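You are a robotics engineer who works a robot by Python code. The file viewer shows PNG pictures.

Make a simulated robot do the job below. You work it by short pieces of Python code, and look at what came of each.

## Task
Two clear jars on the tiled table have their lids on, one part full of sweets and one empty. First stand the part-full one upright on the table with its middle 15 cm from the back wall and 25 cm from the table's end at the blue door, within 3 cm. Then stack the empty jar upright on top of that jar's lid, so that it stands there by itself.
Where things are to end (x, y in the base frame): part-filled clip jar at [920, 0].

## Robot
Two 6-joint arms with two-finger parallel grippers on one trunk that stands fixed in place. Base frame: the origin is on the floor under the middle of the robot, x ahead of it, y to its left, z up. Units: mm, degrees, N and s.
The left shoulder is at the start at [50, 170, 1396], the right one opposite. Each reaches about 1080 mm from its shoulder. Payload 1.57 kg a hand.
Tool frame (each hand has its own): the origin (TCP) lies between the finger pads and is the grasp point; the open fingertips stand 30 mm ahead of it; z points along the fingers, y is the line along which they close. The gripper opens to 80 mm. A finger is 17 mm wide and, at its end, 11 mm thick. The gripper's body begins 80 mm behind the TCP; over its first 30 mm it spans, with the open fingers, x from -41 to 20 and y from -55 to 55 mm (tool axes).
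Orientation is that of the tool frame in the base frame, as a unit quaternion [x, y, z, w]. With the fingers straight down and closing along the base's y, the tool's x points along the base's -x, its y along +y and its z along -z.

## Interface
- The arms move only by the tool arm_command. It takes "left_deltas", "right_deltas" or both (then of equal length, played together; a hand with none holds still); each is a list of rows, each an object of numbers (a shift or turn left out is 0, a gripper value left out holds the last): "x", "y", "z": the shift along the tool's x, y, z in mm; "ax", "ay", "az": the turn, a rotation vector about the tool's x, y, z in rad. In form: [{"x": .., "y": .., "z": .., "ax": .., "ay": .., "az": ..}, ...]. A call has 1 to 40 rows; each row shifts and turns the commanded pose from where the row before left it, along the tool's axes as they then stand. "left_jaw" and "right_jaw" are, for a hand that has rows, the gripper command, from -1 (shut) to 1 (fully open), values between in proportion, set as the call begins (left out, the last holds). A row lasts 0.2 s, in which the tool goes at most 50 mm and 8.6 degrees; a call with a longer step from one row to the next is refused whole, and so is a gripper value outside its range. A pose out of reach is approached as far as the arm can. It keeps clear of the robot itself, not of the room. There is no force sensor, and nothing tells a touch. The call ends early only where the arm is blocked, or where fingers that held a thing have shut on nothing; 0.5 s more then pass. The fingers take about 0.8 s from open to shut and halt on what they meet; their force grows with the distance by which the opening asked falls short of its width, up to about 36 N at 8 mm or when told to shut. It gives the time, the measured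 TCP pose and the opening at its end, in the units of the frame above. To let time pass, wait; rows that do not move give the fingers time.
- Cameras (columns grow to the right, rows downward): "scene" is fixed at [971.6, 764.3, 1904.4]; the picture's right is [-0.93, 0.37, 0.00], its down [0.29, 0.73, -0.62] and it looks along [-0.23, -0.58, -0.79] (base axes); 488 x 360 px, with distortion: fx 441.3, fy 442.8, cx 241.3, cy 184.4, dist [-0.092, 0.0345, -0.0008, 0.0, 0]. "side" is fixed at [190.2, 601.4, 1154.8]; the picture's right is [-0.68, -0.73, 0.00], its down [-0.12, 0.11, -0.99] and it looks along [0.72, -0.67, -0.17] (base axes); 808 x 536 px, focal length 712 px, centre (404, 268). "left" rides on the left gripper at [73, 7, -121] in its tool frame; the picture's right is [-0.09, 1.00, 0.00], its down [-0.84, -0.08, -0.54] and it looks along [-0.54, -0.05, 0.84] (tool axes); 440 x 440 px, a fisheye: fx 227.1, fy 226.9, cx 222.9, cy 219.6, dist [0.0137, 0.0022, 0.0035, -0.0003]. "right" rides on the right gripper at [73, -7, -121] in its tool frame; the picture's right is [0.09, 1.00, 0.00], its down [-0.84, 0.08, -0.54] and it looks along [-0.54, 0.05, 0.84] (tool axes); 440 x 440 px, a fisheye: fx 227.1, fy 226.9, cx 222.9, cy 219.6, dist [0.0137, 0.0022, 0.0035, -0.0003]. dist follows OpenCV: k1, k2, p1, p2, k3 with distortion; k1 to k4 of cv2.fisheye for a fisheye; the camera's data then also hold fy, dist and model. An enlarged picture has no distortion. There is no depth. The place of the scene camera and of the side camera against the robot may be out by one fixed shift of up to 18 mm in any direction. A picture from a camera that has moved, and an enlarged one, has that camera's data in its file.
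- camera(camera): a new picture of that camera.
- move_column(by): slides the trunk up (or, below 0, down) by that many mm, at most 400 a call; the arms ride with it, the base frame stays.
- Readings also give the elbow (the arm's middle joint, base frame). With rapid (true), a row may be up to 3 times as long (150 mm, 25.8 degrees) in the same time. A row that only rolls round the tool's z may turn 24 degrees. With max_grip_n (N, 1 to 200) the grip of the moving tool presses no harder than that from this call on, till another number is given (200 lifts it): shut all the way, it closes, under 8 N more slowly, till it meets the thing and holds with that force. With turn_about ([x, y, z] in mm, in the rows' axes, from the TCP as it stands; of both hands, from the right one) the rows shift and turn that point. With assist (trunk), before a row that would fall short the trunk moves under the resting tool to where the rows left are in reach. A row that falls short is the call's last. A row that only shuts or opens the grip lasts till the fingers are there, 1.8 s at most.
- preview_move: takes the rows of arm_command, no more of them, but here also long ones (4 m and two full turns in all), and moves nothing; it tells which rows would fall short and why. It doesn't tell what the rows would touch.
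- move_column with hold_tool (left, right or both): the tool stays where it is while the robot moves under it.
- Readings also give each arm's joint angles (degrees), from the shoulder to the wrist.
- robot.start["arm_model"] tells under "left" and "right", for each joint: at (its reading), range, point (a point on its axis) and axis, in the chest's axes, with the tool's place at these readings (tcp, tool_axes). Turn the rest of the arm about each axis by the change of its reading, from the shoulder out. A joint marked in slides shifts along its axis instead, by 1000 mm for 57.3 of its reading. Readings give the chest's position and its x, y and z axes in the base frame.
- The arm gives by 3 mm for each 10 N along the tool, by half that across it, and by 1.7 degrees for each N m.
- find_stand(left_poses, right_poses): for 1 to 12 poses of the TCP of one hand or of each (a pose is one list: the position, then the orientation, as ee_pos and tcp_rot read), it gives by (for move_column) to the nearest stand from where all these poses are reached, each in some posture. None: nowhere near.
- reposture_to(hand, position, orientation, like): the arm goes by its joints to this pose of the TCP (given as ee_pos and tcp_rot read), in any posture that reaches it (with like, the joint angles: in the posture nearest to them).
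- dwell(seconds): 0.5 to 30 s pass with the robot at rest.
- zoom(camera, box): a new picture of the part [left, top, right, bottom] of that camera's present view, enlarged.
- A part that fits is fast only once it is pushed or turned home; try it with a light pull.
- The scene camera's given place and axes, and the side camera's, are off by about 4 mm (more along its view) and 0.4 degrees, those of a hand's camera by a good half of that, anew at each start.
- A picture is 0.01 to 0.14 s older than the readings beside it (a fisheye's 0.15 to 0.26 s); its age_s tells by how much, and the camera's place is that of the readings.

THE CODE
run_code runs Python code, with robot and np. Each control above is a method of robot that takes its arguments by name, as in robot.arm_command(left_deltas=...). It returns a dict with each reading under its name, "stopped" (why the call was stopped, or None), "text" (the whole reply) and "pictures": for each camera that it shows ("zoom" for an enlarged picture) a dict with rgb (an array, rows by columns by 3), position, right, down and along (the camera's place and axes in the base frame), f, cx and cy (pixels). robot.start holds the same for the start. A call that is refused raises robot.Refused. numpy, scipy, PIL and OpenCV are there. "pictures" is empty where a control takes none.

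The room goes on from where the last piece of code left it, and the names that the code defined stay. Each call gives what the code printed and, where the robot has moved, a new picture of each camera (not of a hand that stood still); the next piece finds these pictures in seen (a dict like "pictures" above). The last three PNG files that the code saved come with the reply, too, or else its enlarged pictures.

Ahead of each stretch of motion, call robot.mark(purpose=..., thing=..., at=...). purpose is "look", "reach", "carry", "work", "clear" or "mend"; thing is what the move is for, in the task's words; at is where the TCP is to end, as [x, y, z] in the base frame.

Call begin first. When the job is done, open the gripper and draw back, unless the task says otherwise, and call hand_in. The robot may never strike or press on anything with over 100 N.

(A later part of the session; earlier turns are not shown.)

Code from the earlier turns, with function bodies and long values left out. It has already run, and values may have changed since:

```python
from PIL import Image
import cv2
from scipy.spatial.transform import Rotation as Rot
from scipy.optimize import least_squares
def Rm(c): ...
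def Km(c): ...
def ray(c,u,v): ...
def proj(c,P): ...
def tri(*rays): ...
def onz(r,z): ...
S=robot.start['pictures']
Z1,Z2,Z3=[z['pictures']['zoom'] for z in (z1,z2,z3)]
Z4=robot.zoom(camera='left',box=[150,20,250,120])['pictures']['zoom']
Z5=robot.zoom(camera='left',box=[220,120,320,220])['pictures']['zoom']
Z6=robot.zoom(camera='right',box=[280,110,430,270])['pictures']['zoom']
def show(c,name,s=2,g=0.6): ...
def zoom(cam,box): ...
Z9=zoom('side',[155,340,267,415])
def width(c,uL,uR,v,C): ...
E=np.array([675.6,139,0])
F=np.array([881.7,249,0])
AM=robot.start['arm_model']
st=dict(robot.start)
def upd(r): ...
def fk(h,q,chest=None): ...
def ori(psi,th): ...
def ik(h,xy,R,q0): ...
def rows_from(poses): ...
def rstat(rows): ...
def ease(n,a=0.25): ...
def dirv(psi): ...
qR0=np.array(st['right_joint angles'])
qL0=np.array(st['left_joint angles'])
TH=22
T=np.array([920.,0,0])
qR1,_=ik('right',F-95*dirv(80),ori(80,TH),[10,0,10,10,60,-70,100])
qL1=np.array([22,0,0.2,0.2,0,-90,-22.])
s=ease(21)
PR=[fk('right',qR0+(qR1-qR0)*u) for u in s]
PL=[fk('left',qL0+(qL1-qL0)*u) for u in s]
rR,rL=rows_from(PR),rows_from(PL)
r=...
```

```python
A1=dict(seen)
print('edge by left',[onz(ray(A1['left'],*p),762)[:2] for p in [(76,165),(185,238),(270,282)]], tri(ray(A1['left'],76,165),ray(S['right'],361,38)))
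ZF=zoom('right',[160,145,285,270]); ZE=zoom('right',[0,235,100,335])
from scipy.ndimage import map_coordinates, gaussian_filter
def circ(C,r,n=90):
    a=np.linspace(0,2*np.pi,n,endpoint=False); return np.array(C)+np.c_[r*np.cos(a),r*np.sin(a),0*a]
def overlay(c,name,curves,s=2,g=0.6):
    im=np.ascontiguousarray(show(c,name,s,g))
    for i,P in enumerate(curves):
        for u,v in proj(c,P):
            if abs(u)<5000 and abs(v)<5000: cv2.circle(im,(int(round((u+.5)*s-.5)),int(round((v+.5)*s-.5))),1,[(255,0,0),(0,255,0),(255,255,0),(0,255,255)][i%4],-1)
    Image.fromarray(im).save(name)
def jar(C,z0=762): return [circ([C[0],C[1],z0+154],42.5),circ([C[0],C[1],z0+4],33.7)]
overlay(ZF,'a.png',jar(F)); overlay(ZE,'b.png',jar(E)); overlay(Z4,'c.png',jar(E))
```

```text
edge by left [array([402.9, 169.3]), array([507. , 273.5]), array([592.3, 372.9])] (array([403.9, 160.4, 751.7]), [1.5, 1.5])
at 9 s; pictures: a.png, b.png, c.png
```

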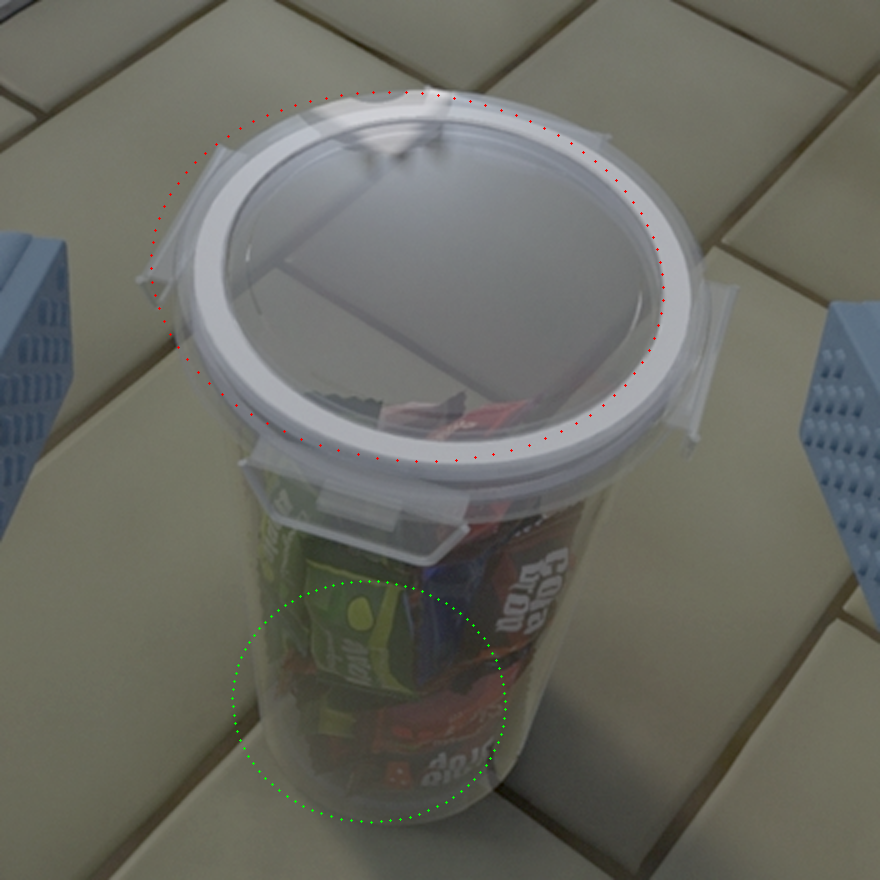

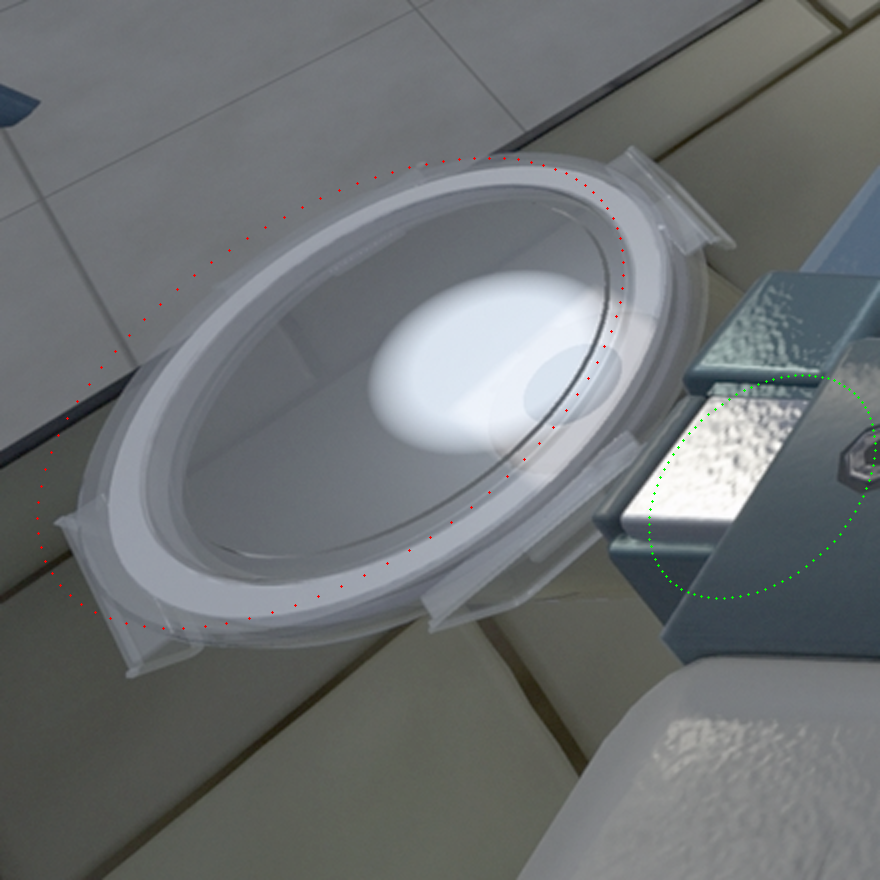

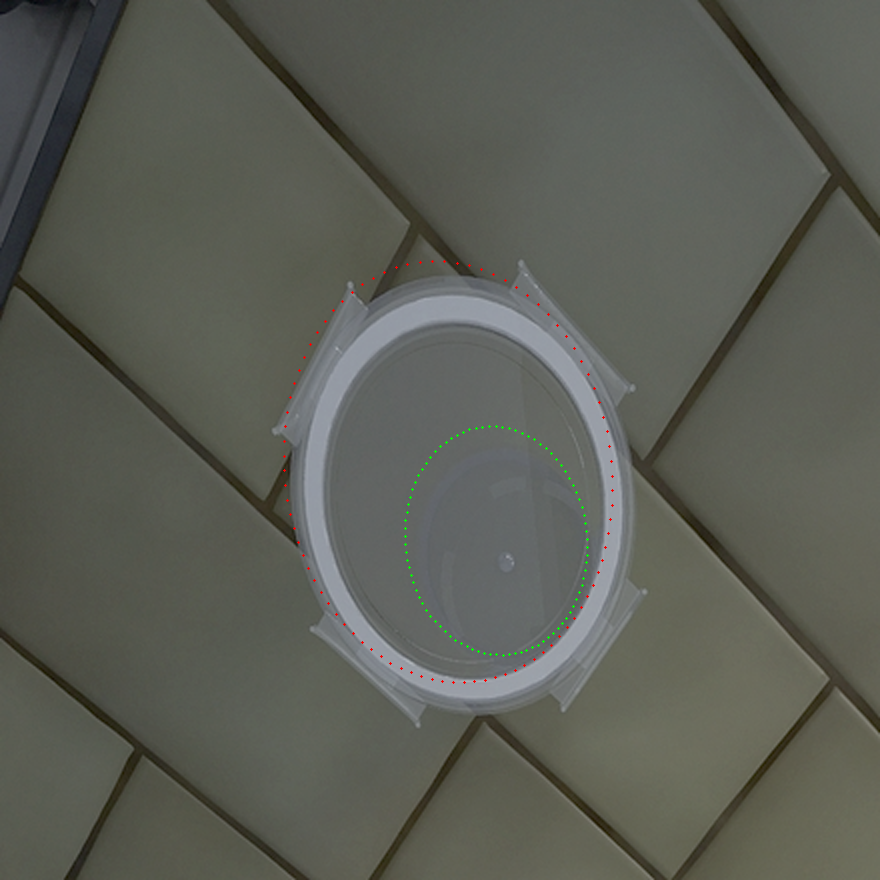

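```python
def h2(pts,s=2): return [((u+.5)/s-.5,(v+.5)/s-.5) for u,v in pts]
obs=[('F',ZF,h2([(194,270),(691,305),(440,105),(455,463),(250,395),(620,414),(250,162),(620,172)])),
     ('E',ZE,h2([(108,517),(667,262),(510,166),(240,617),(300,247),(450,566)])),
     ('E',Z4,h2([(305,482),(622,510),(450,295),(475,699)]))]
def ringres(c,pts,C,r):
    P=np.array([onz(ray(c,*p),C[2]) for p in pts]); return np.hypot(P[:,0]-C[0],P[:,1]-C[1])-r
def fitall(obs):
    def f(x):
        return np.concatenate([ringres(c,p,np.r_[x[0:2] if n=='F' else x[2:4],x[4]],x[5]) for n,c,p in obs])
    s=least_squares(f,[885,248,680,141,914,42],loss='soft_l1',f_scale=.5); return s
s=fitall(obs); print(s.x,s.fun)
def edgepts(c,C,r,span=2.0,n=48):
    g=gaussian_filter(c['rgb'].astype(float).mean(2),0.7); out=[]
    rs=np.arange(r-span,r+span,0.05)
    for a in np.linspace(0,2*np.pi,n,endpoint=False):
        uv=proj(c,np.array(C)+np.c_[rs*np.cos(a),rs*np.sin(a),0*rs])
        if uv.min()<1 or uv[:,0].max()>g.shape[1]-2 or uv[:,1].max()>g.shape[0]-2: continue
        v=map_coordinates(g,[uv[:,1],uv[:,0]],order=3); d=np.gradient(v); i=d.argmin()
        if 2<i<len(rs)-3: out.append(uv[i])
    return out
def fitring(c,C,r,free_z=False,pts=None):
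    C=np.array(C,float)
    for it in range(1 if pts is not None else 3):
        p=pts if pts is not None else edgepts(c,C,r,[2.5,1.5,1.0][it])
        s=least_squares(lambda x:ringres(c,p,np.r_[x[:2],x[2] if free_z else C[2]],r),C,loss='soft_l1',f_scale=.2); C=s.x
    return C,round(float(np.median(abs(s.fun))),2),len(p)
x=s.x; Fr=np.r_[x[:2],x[4]]; Er=np.r_[x[2:4],x[4]]; RR=x[5]
for n,c,C in [('ZF',ZF,Fr),('Z5',Z5,Fr),('Z6',Z6,Fr),('ZE',ZE,Er),('Z4',Z4,Er),('Z6',Z6,Er)]:
    print(n,fitring(c,C,RR),fitring(c,C,RR,True))
print('bottom dot',tri(ray(Z4,253,281),ray(Z6,122,147)))
overlay(ZF,'a.png',[circ(Fr,RR),circ(Fr-[0,0,150],33.3),circ(Fr-[0,0,155],30)])
```

```text
[888.5 253.2 679.9 140.2 909.3  42.6] [-0.1  0.4  0.1 -0.2  1.1 -0.7 -0.5 -0.1  1.2 -0.3 -0.   0.1  0.   1.6
 -2.   1.  -0.6 -0.1]
ZF (array([888.6, 253.3, 909.3]), 0.09, 47) (array([888.6, 253.1, 909.5]), 0.09, 47)
Z5 (array([889.4, 252.4, 909.3]), 0.28, 45) (array([890.7, 252.8, 906.2]), 0.08, 45)
Z6 (array([886.1, 255.9, 909.3]), 0.19, 44) (array([886.7, 256.8, 908.5]), 0.17, 44)
ZE (array([678.7, 140. , 909.3]), 0.14, 47) (array([679. , 139.9, 909.6]), 0.12, 48)
Z4 (array([680.1, 141.5, 909.3]), 0.41, 48) (array([679.7, 141.2, 905.6]), 0.05, 48)
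Z6 (array([677.2, 143.7, 909.3]), 0.22, 45) (array([677.6, 145.6, 907. ]), 0.08, 48)
bottom dot (array([679. , 142.3, 760.3]), [1.7, 1.7])
at 9 s; pictures: a.png
```

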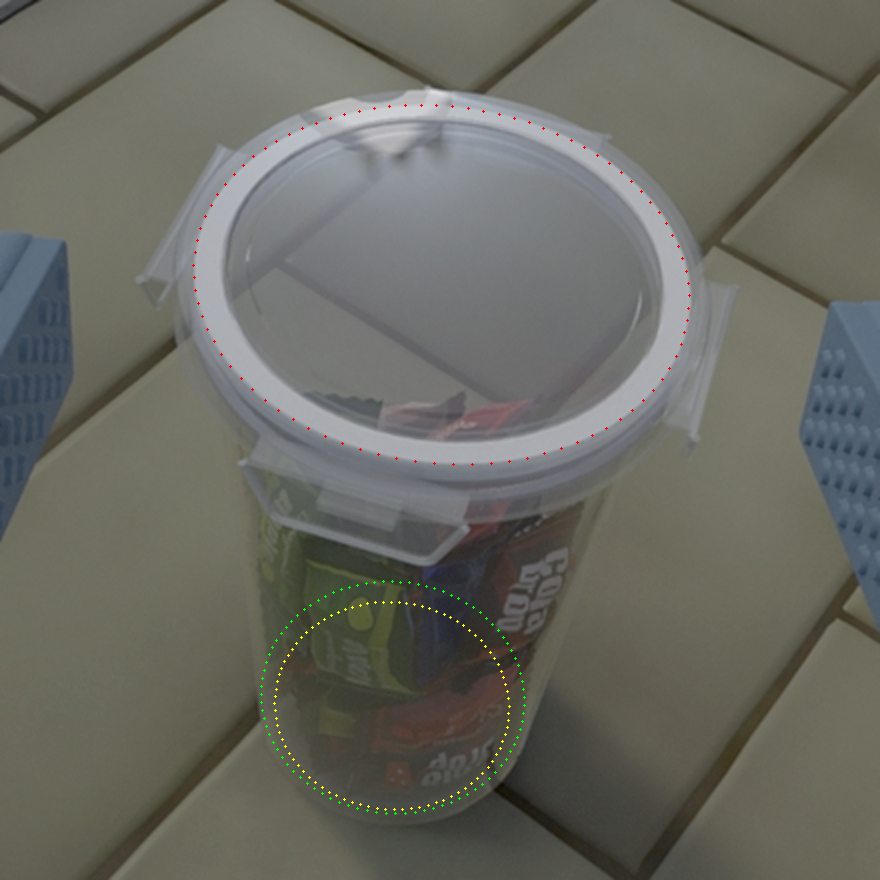

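```python
F=np.array([888.6,253,0]);E=np.array([679,140.5,0]);RR=42.6;ZR=909.3
def cur(h='right'): return np.array(st[h+'_ee_pos'],float),Rot.from_quat(st[h+'_tcp_rot'])
robot.mark(purpose='reach',thing='part-full jar',at=[889,253,809])
r=upd(robot.move_column(by=-173)); print(r['text'])
c=robot.camera(camera='right')['pictures']['right']
p,R=cur()
def fingers(w=80):
    p,R=cur(); return [p+R.apply([[x,s*w/2,30] for x in np.linspace(-8.5,8.5,5)]+[[-8.5,s*w/2,z] for z in np.linspace(-60,30,10)]+[[8.5,s*w/2,z] for z in np.linspace(-60,30,10)]) for s in (-1,1)]
ZG=zoom('right',[130,100,320,290])
overlay(ZG,'a.png',[circ(F+[0,0,ZR],RR),circ(F+[0,0,761],33.8),circ(F+[0,0,809],36.3)]+fingers())
```

```text
clock: 11.2
left_ee_pos: [428.2, 324.0, 671.9]
left_tcp_rot: [0.0, 1.0, 0.0, -0.001]
left_grip_width: 80.1
left_joint angles: [22.0, 0.0, 0.1, 0.3, 0.0, -90.0, -22.0]
left_elbow: [334.8, 284.6, 893.7]
right_ee_pos: [867.0, 154.0, 808.3]
right_tcp_rot: [0.634, 0.535, 0.427, -0.361]
right_grip_width: 80.0
right_joint angles: [-8.9, 0.0, 11.0, 11.3, 66.9, -72.6, 97.2]
right_elbow: [733.2, -63.0, 893.7]
trunk travel left (down, up): [-398.0, 572.0]
chest position: [1.9, -0.8, 893.7]
chest axes: [[1.0, 0.0, -0.0013], [0.0, 1.0, -0.0005], [0.0013, 0.0005, 1.0]]
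at 11 s; pictures: scene, right, left, side, a.png
```

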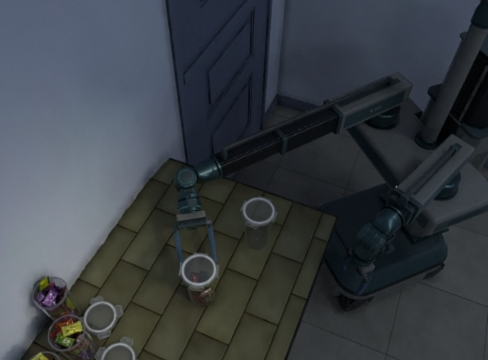

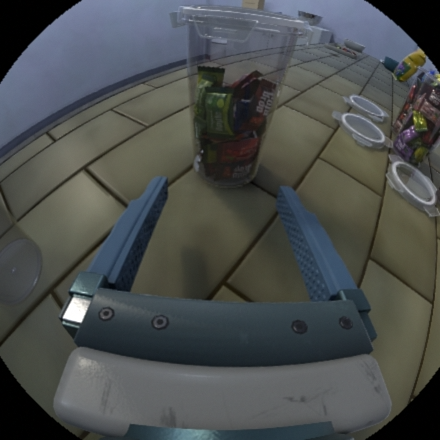

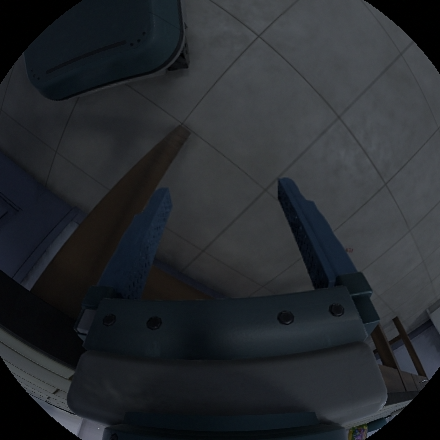

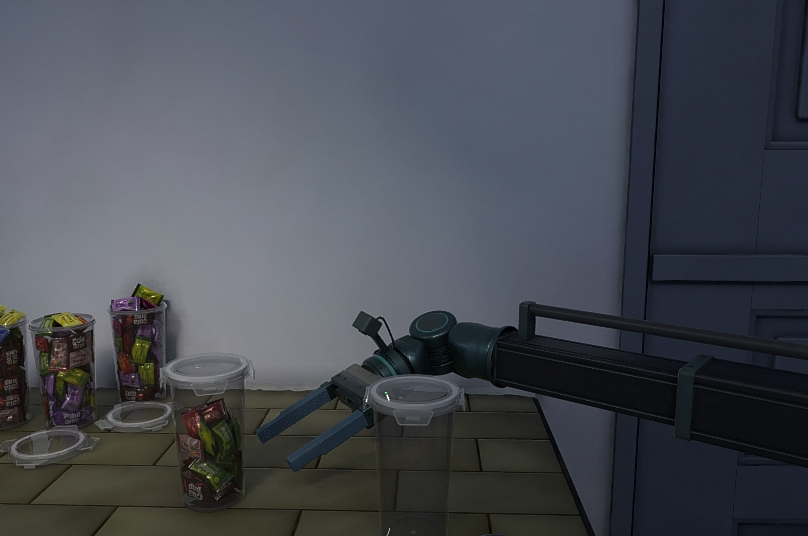

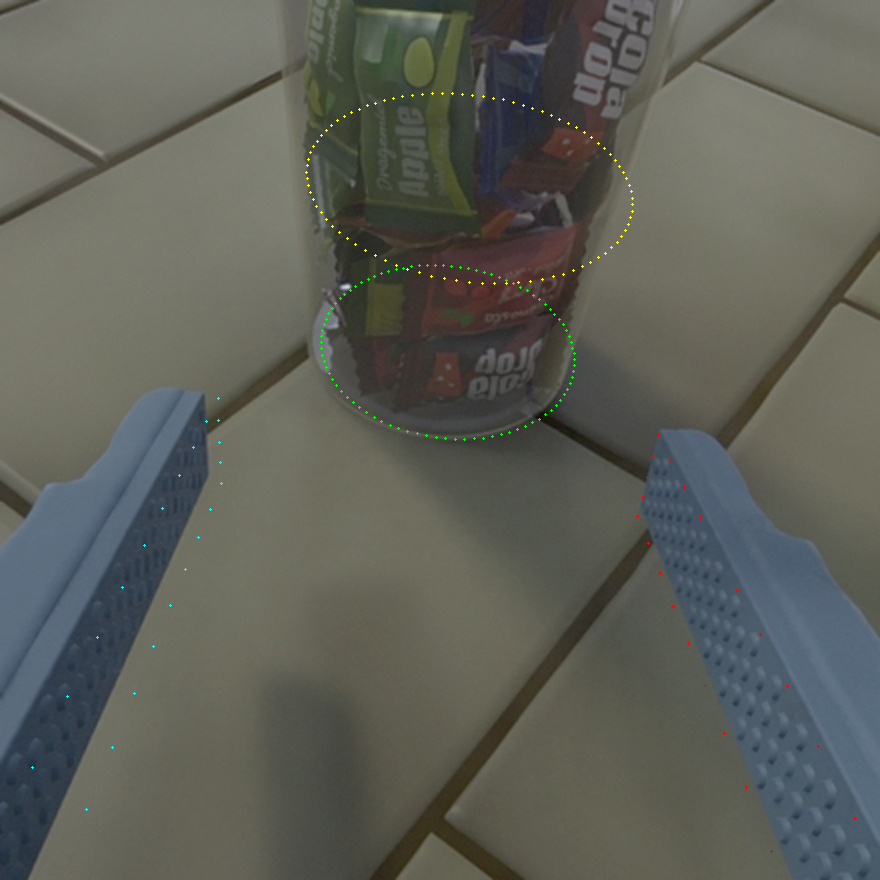

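```python
def bez(P,u):
    P=[np.array(p,float) for p in P]
    while len(P)>1: P=[a*(1-u)+b*u for a,b in zip(P[:-1],P[1:])]
    return P[0]
def path(ctrl,n,dpsi=0,a=0.3,yawspan=(0,1)):
    p,R=cur(); C=[p]+[np.r_[c[:2],p[2]] for c in ctrl]
    us=np.linspace(0,1,400); Q=np.array([bez(C,u) for u in us]); L=np.r_[0,np.cumsum(np.linalg.norm(np.diff(Q,axis=0),axis=1))]
    return [(bez(C,np.interp(s*L[-1],L,us)),Rot.from_euler('z',dpsi*np.clip((s-yawspan[0])/(yawspan[1]-yawspan[0]),0,1),degrees=True)*R) for s in ease(n,a)]
def angs():
    p,R=cur(); M=R.as_matrix(); return np.degrees([np.arctan2(M[1,2],M[0,2]),-np.arcsin(M[2,2]),np.arcsin(M[2,1])]).round(2).tolist()
print(angs())
G=np.array([887.2,253.2,0])
P=path([G-85*dirv(80),G-60*dirv(80),G-30*dirv(80),G],8); rows=rows_from(P); print(rstat(rows))
r=upd(robot.arm_command(right_deltas=rows)); print(r['text'])
ZG=zoom('right',[130,130,320,320]); p,R=cur()
overlay(ZG,'a.png',[circ(p,36.3),circ(p-[0,0,47],33.8)]+fingers())
```

```text
[80.37, 22.04, -0.05]
(8, np.float64(17.9), np.float64(0.0))
clock: 13.3
left_ee_pos: [428.2, 324.1, 671.9]
left_tcp_rot: [0.0, 1.0, 0.0, -0.001]
left_grip_width: 80.1
left_joint angles: [22.0, 0.0, 0.1, 0.3, 0.0, -90.0, -21.9]
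left_elbow: [334.8, 284.6, 893.7]
right_ee_pos: [887.7, 252.7, 809.1]
right_tcp_rot: [0.634, 0.535, 0.426, -0.36]
right_grip_width: 80.0
right_joint angles: [-15.5, 0.0, 12.2, 12.5, 65.9, -66.6, 100.0]
right_elbow: [753.0, 25.7, 894.2]
right joints allow a turn about the tool's z of: [70.0, -270.0]
trunk travel left (down, up): [-398.0, 572.0]
chest position: [2.0, -0.7, 893.7]
chest axes: [[1.0, 0.0, -0.0013], [0.0, 1.0, -0.0006], [0.0013, 0.0006, 1.0]]
at 13 s; pictures: scene, right, side, a.png
```

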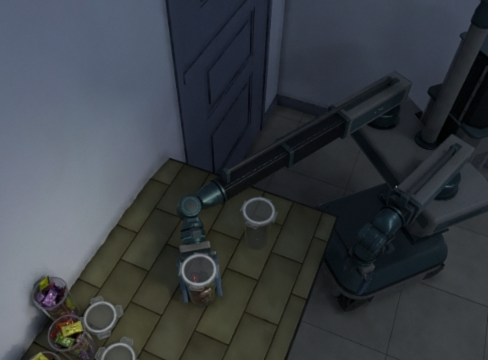

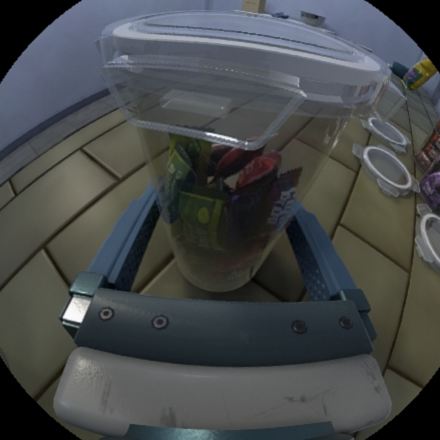

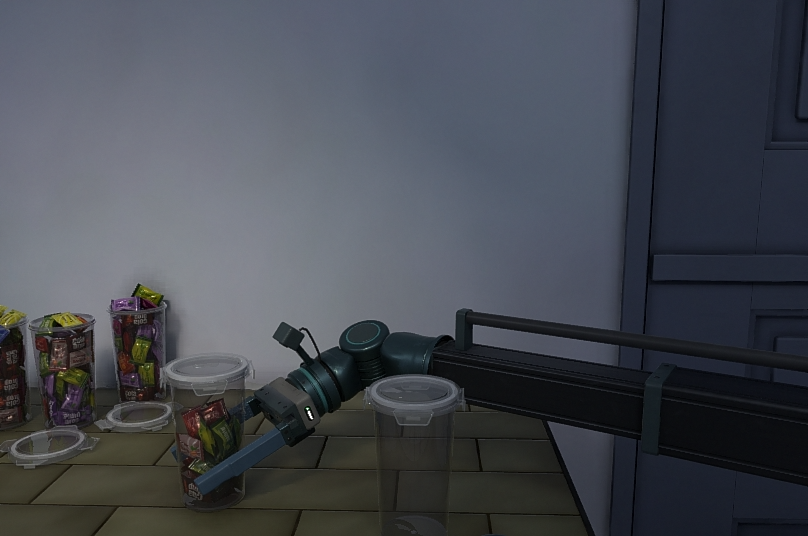

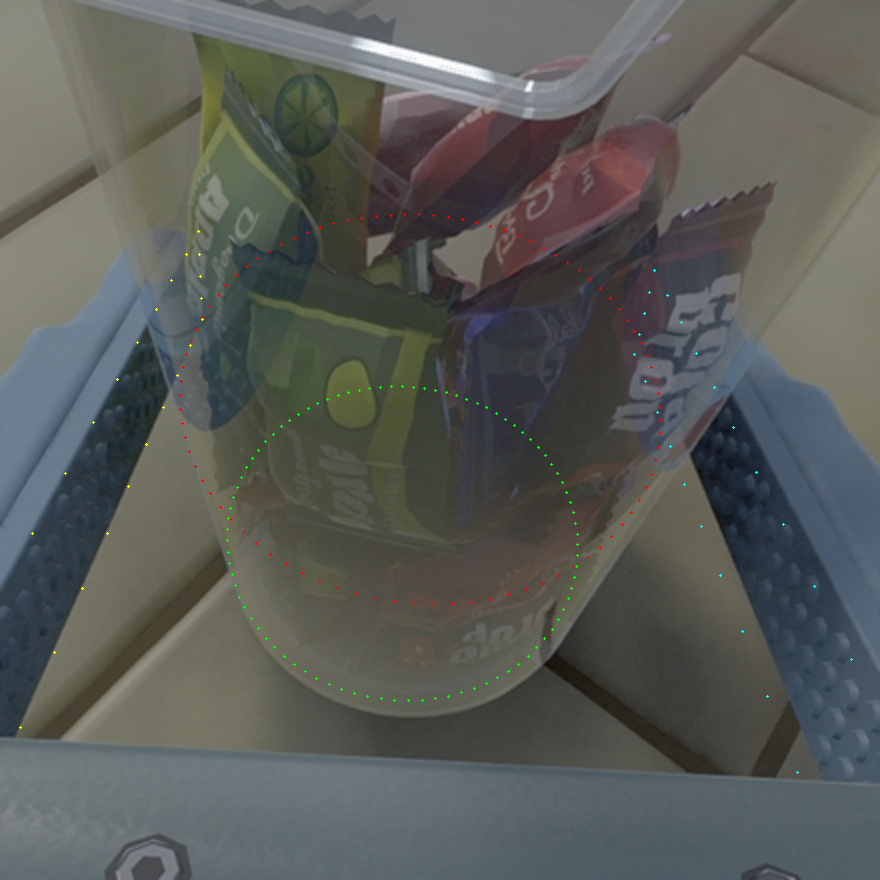

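```python
r=upd(robot.arm_command(right_deltas=[{}],right_jaw=-1,max_grip_n=24)); print(r['right_ee_pos'],r['right_grip_width'],angs())
H0=robot.camera(camera='right')['pictures']['right']; zpick=r['right_ee_pos'][2]
if 66<r['right_grip_width']<77:
    robot.mark(purpose='carry',thing='part-full jar',at=[920,0,809])
    r=upd(robot.move_column(by=25)); print(r['text'],angs())
show(zoom('side',[130,320,370,530]),'a.png',1.5)
```

```text
[887.5, 252.4, 809.1] 73.4 [80.2, 22.11, -0.07]
clock: 15.7
left_ee_pos: [427.8, 322.4, 697.1]
left_tcp_rot: [0.0, 1.0, 0.0, -0.001]
left_grip_width: 80.1
left_joint angles: [22.0, 0.0, 0.1, 0.3, 0.0, -90.0, -22.0]
left_elbow: [337.1, 283.9, 919.1]
right_ee_pos: [886.9, 253.4, 834.0]
right_tcp_rot: [0.635, 0.533, 0.426, -0.361]
right_grip_width: 76.9
right_joint angles: [-15.4, 0.0, 12.2, 12.5, 65.9, -66.7, 100.1]
right_elbow: [757.0, 26.1, 918.3]
trunk travel left (down, up): [-423.0, 547.0]
chest position: [0.5, 0.6, 918.3]
chest axes: [[1.0, 0.0, -0.0014], [0.0, 1.0, -0.0006], [0.0014, 0.0006, 1.0]] [80.29, 22.08, -0.25]
at 16 s; pictures: scene, right, left, side, a.png
```

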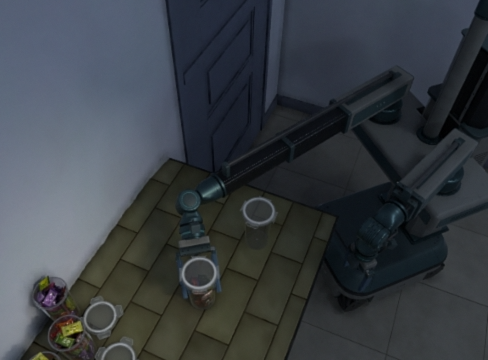

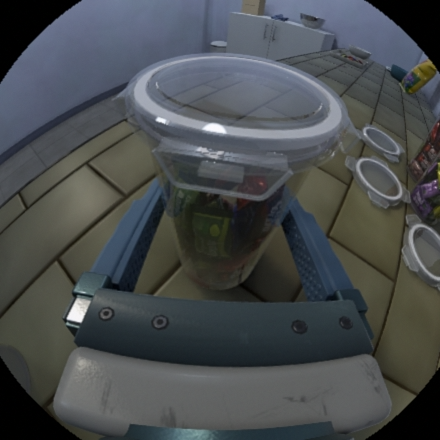

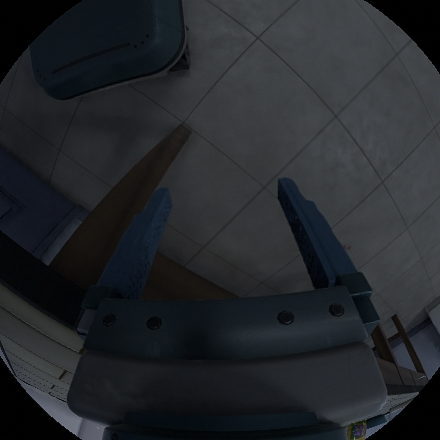

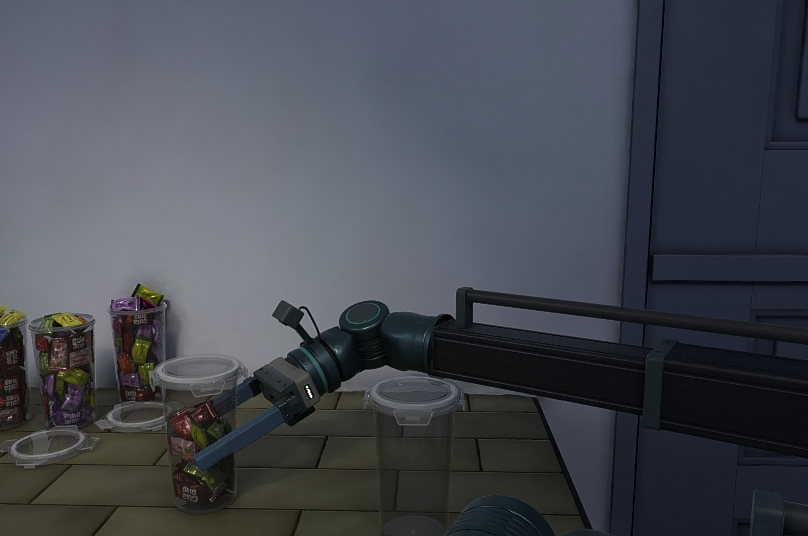

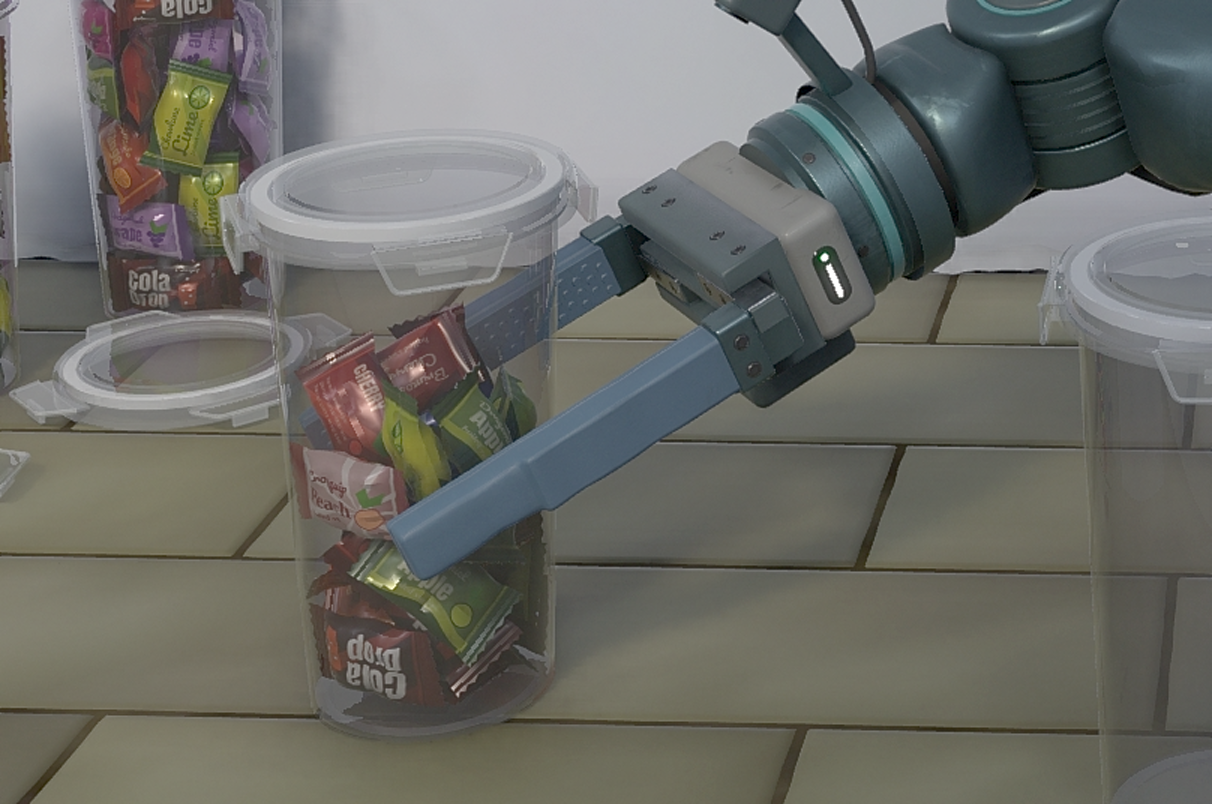

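```python
show(H0,'a.png',2)
ZH=zoom('right',[100,30,370,300])
C,_,_=fitring(ZH,[889,264,909],RR,True); print(fitring(ZH,C,RR,True))
overlay(ZH,'b.png',[circ(C,RR),circ(C-[0,0,148],33.8)]+fingers(76.9))
show(zoom('side',[130,335,290,535]),'c.png',1,1)
print(robot.camera(camera='right')['text'])
```

```text
(array([888.3, 264.6, 909.1]), 0.26, 27)
taken
at 16 s; pictures: a.png, b.png, c.png
```

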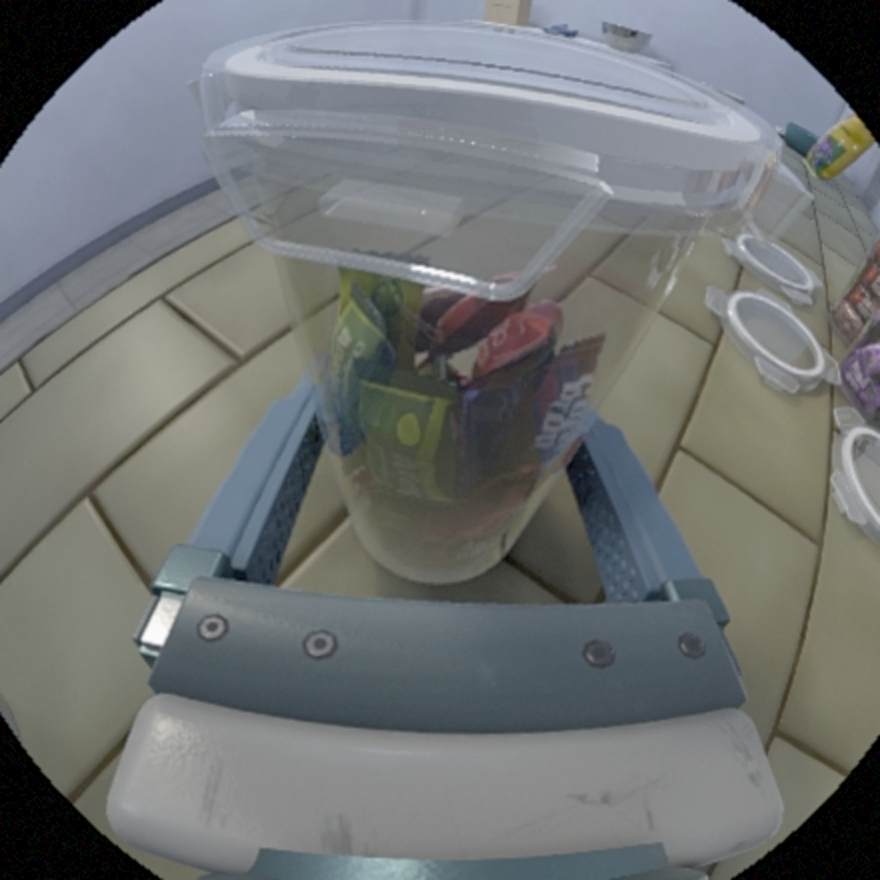

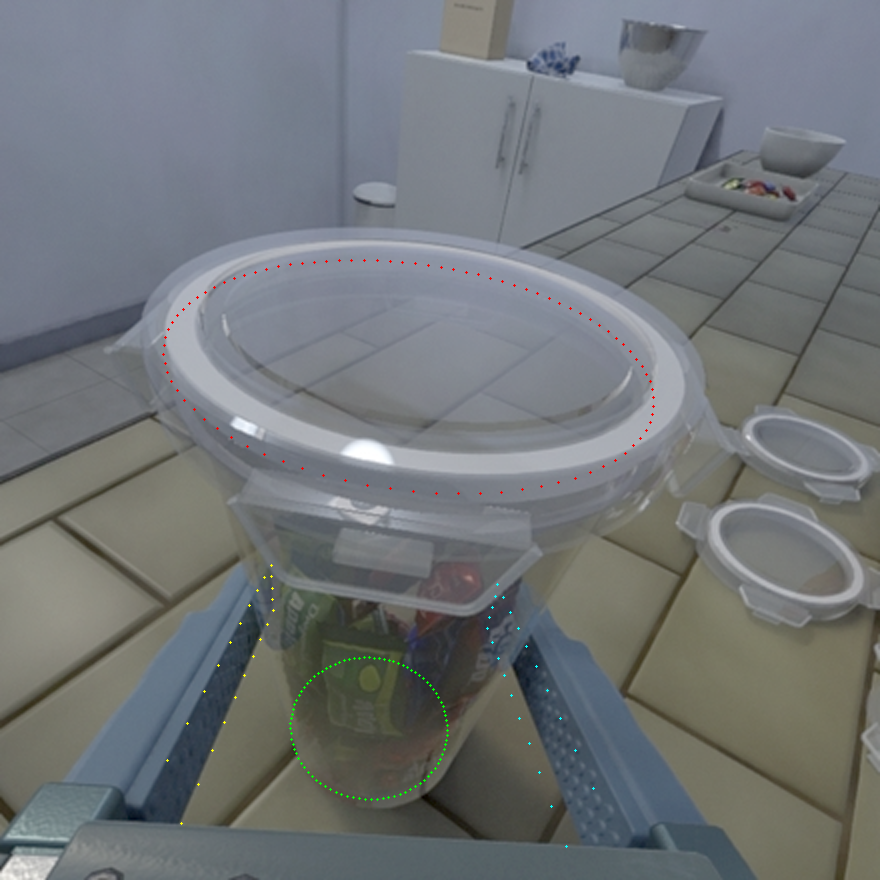

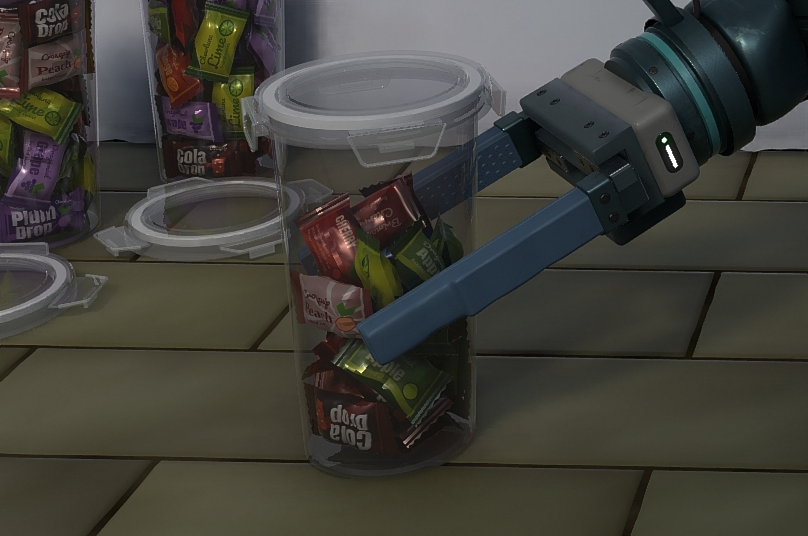

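```python
r=upd(robot.dwell(seconds=0.5)); print(r['text'])
pts=h2([(164,335),(685,388),(380,240),(460,473),(240,425),(620,450),(600,295),(230,262)])
C,_,_=fitring(ZH,[889,264,909],RR,True,pts=pts); print(C,fitring(ZH,C,RR,True))
ZG=zoom('right',[130,130,320,320]); p,R=cur()
overlay(ZG,'a.png',[circ(np.r_[C[:2],p[2]],37.3),circ(np.r_[C[:2],762],33.8)]+fingers(r['right_grip_width']))
ZS=zoom('scene',[160,240,240,320]); show(ZS,'b.png',2)
ZS2=zoom('side',[130,335,290,535]); show(ZS2,'c.png',1.5)
```

```text
clock: 16.4
left_ee_pos: [427.8, 322.4, 697.1]
left_tcp_rot: [0.0, 1.0, 0.0, -0.001]
left_grip_width: 80.1
left_joint angles: [22.0, 0.0, 0.1, 0.3, 0.0, -90.0, -22.0]
left_elbow: [337.1, 283.9, 919.1]
right_ee_pos: [886.5, 253.4, 833.9]
right_tcp_rot: [0.635, 0.533, 0.426, -0.361]
right_grip_width: 74.7
right_joint angles: [-15.5, 0.0, 12.2, 12.5, 65.9, -66.7, 100.2]
right_elbow: [754.6, 27.0, 919.0]
trunk travel left (down, up): [-423.0, 547.0]
chest position: [0.6, 0.6, 918.3]
chest axes: [[1.0, 0.0, -0.0014], [0.0, 1.0, -0.0006], [0.0014, 0.0006, 1.0]]
[889.8 262.6 913.1] (array([890.3, 262.4, 913.2]), 0.2, 48)
at 16 s; pictures: scene, side, a.png, b.png, c.png
```

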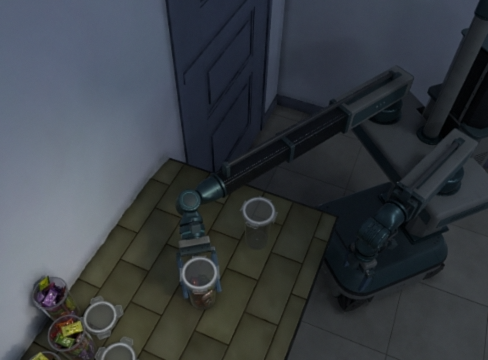

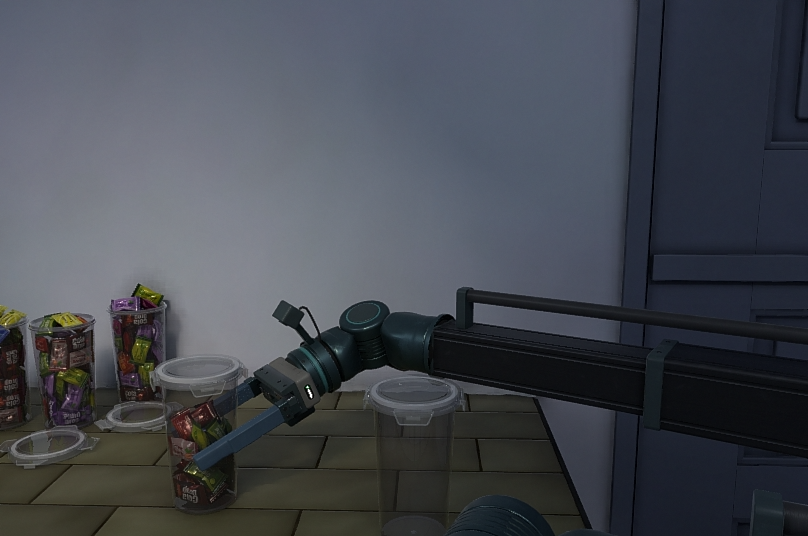

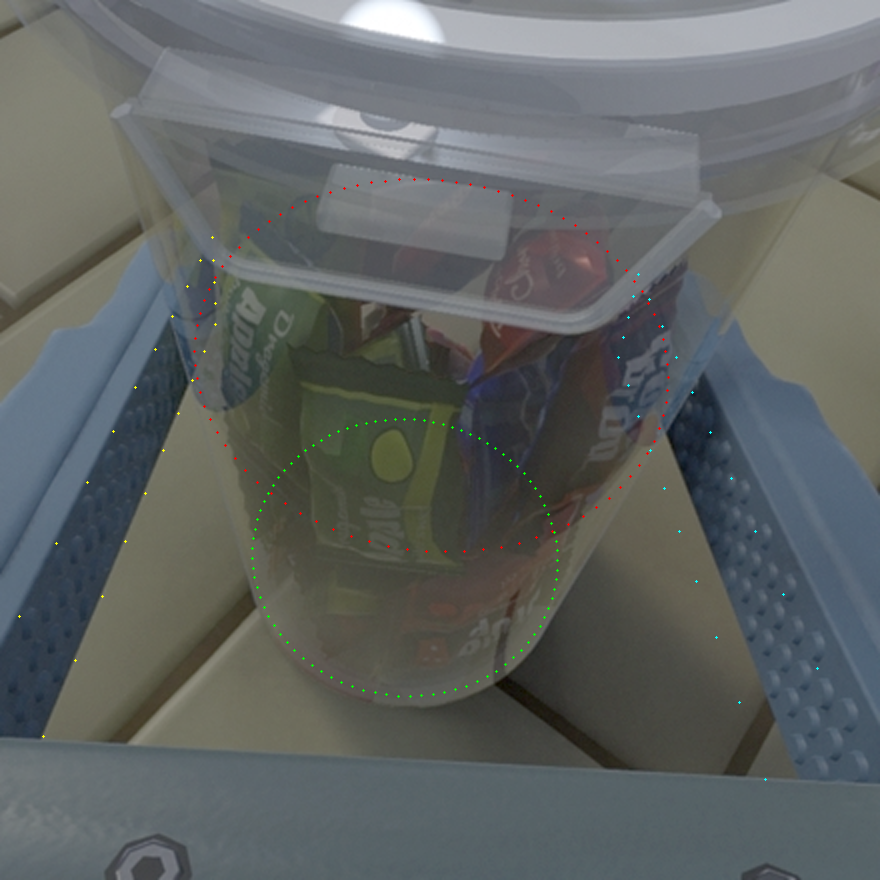

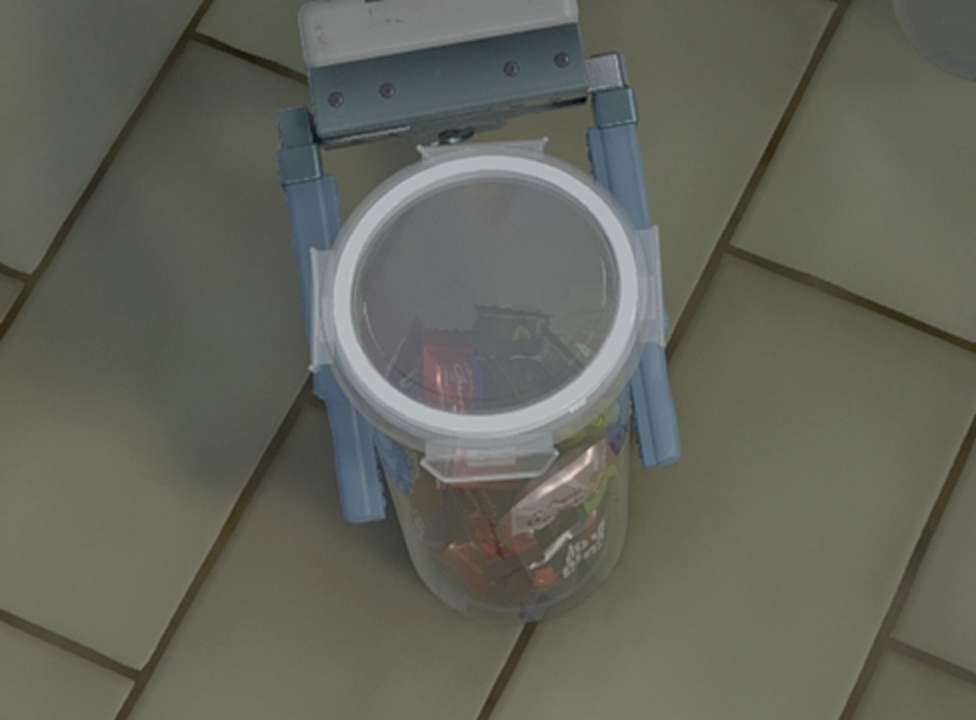

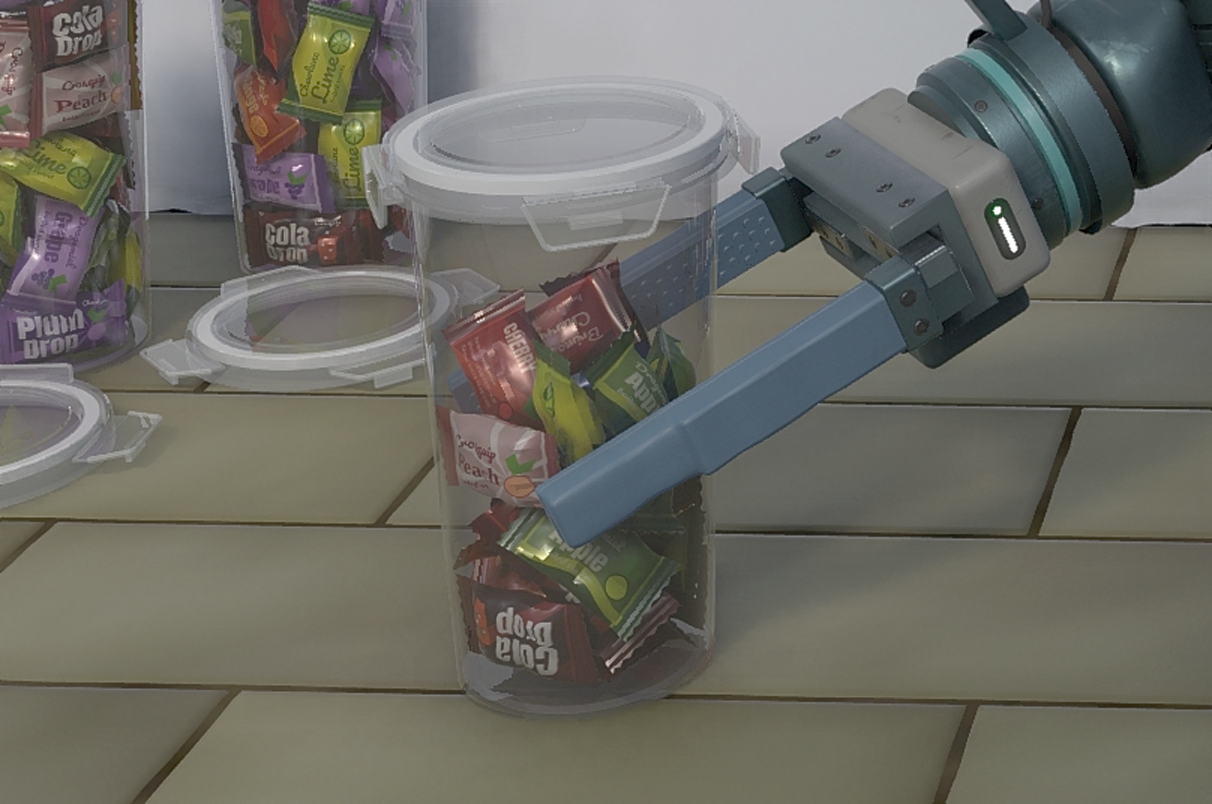

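```python
def ringray(c,guess):
    C,e,n=fitring(c,guess,RR); C,e,n=fitring(c,C,RR); d=C-c['position']; return (np.array(c['position']),d/np.linalg.norm(d)),C,e
# before / after, lid centres
b_side=ray(Z9,*h2([(559,281)],1.5)[0]); 
b_sc,Cb,e=ringray(Z3,onz(ray(Z3,165,229),913)); print(Cb,e)
a_sc,Ca,e=ringray(ZS,onz(ray(ZS,243,146),913)); print(Ca,e)
ZS3=zoom('side',[147,340,259,415]); show(ZS3,'a.png',1.5)
ZS4=zoom('side',[160,450,272,525]); show(ZS4,'b.png',1.5)
print(tri(b_side,b_sc), tri(ray(ZS2,*h2([(560,134)],1.5)[0]),a_sc))
```

```text
[883.5 250.1 913. ] 0.17
[884.4 259.1 913. ] 0.25
(array([883.2, 250.1, 918.1]), [2.5, 2.5]) (array([884.1, 258.9, 917.5]), [2.3, 2.3])
at 16 s; pictures: a.png, b.png
```

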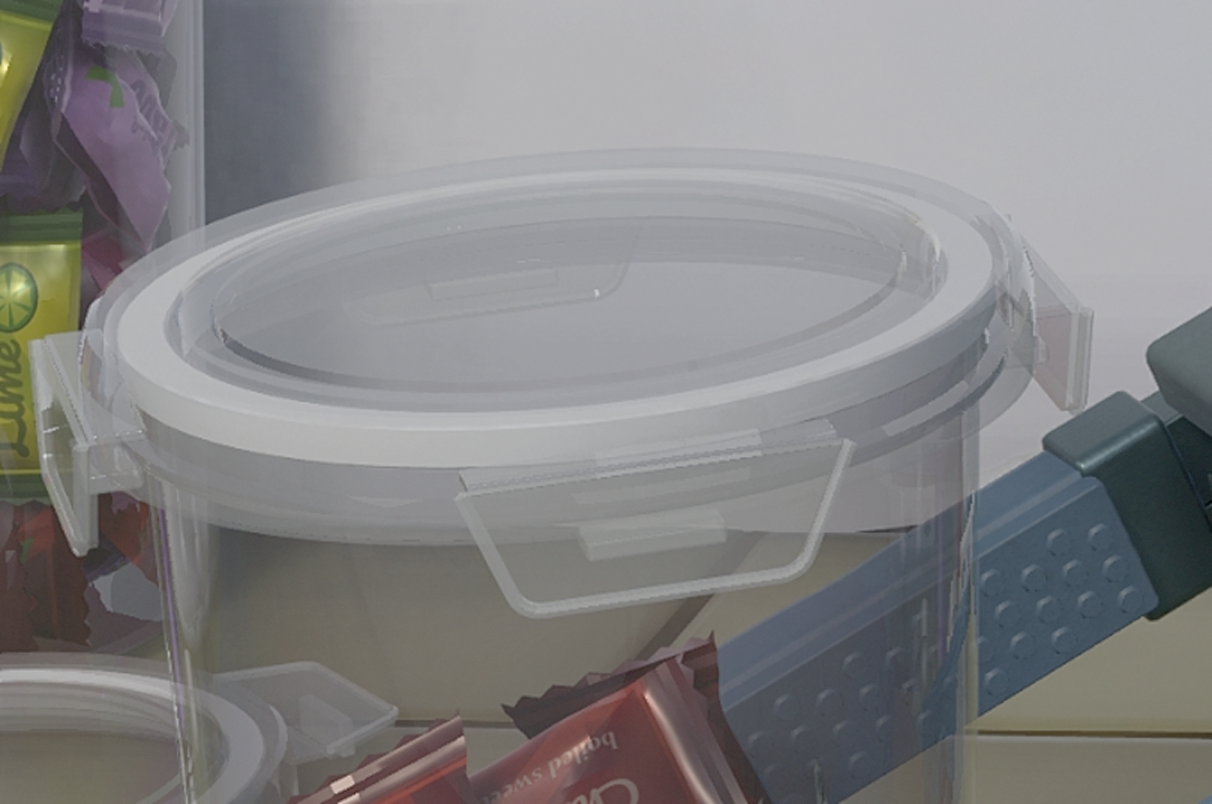

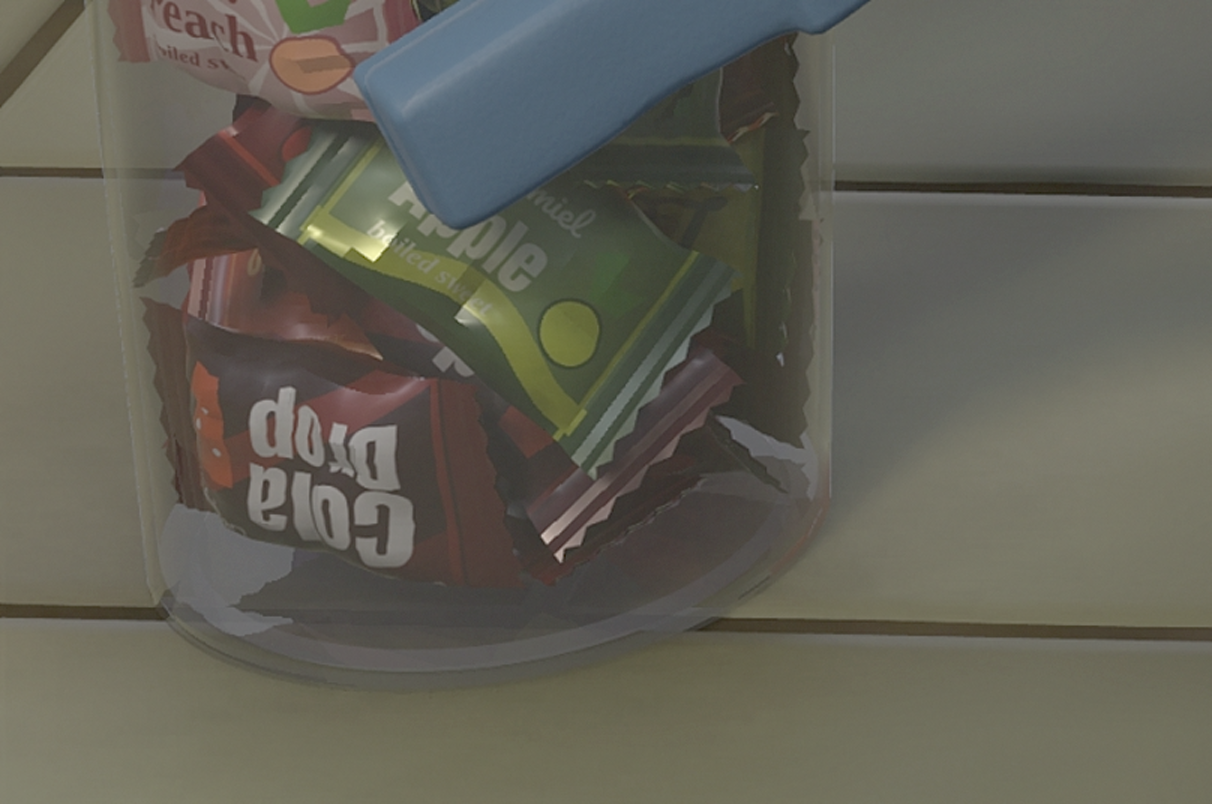

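```python
robot.mark(purpose='mend',thing='part-full jar',at=[887,253,854])
r=upd(robot.arm_command(right_deltas=[{},{}],right_jaw=-1,max_grip_n=200)); print(r['clock'],r['right_ee_pos'],r['right_grip_width'],angs())
H1=robot.camera(camera='right')['pictures']['right']; zpick=r['right_ee_pos'][2]
if 68<r['right_grip_width']<75.5:
    r=upd(robot.move_column(by=20)); print(r['clock'],r['right_ee_pos'],r['right_grip_width'],angs())
H2=robot.camera(camera='right')['pictures']['right']
Image.fromarray(np.hstack([H1['rgb'],H2['rgb']])).save('b.png')
show(zoom('side',[130,320,370,530]),'a.png',1.5)
```

```text
17.5 [886.7, 253.8, 834.1] 74.7 [80.22, 22.0, -0.19]
18.5 [885.7, 252.8, 853.8] 74.7 [80.22, 22.0, -0.19]
at 18 s; pictures: scene, right, left, side, b.png, a.png
```

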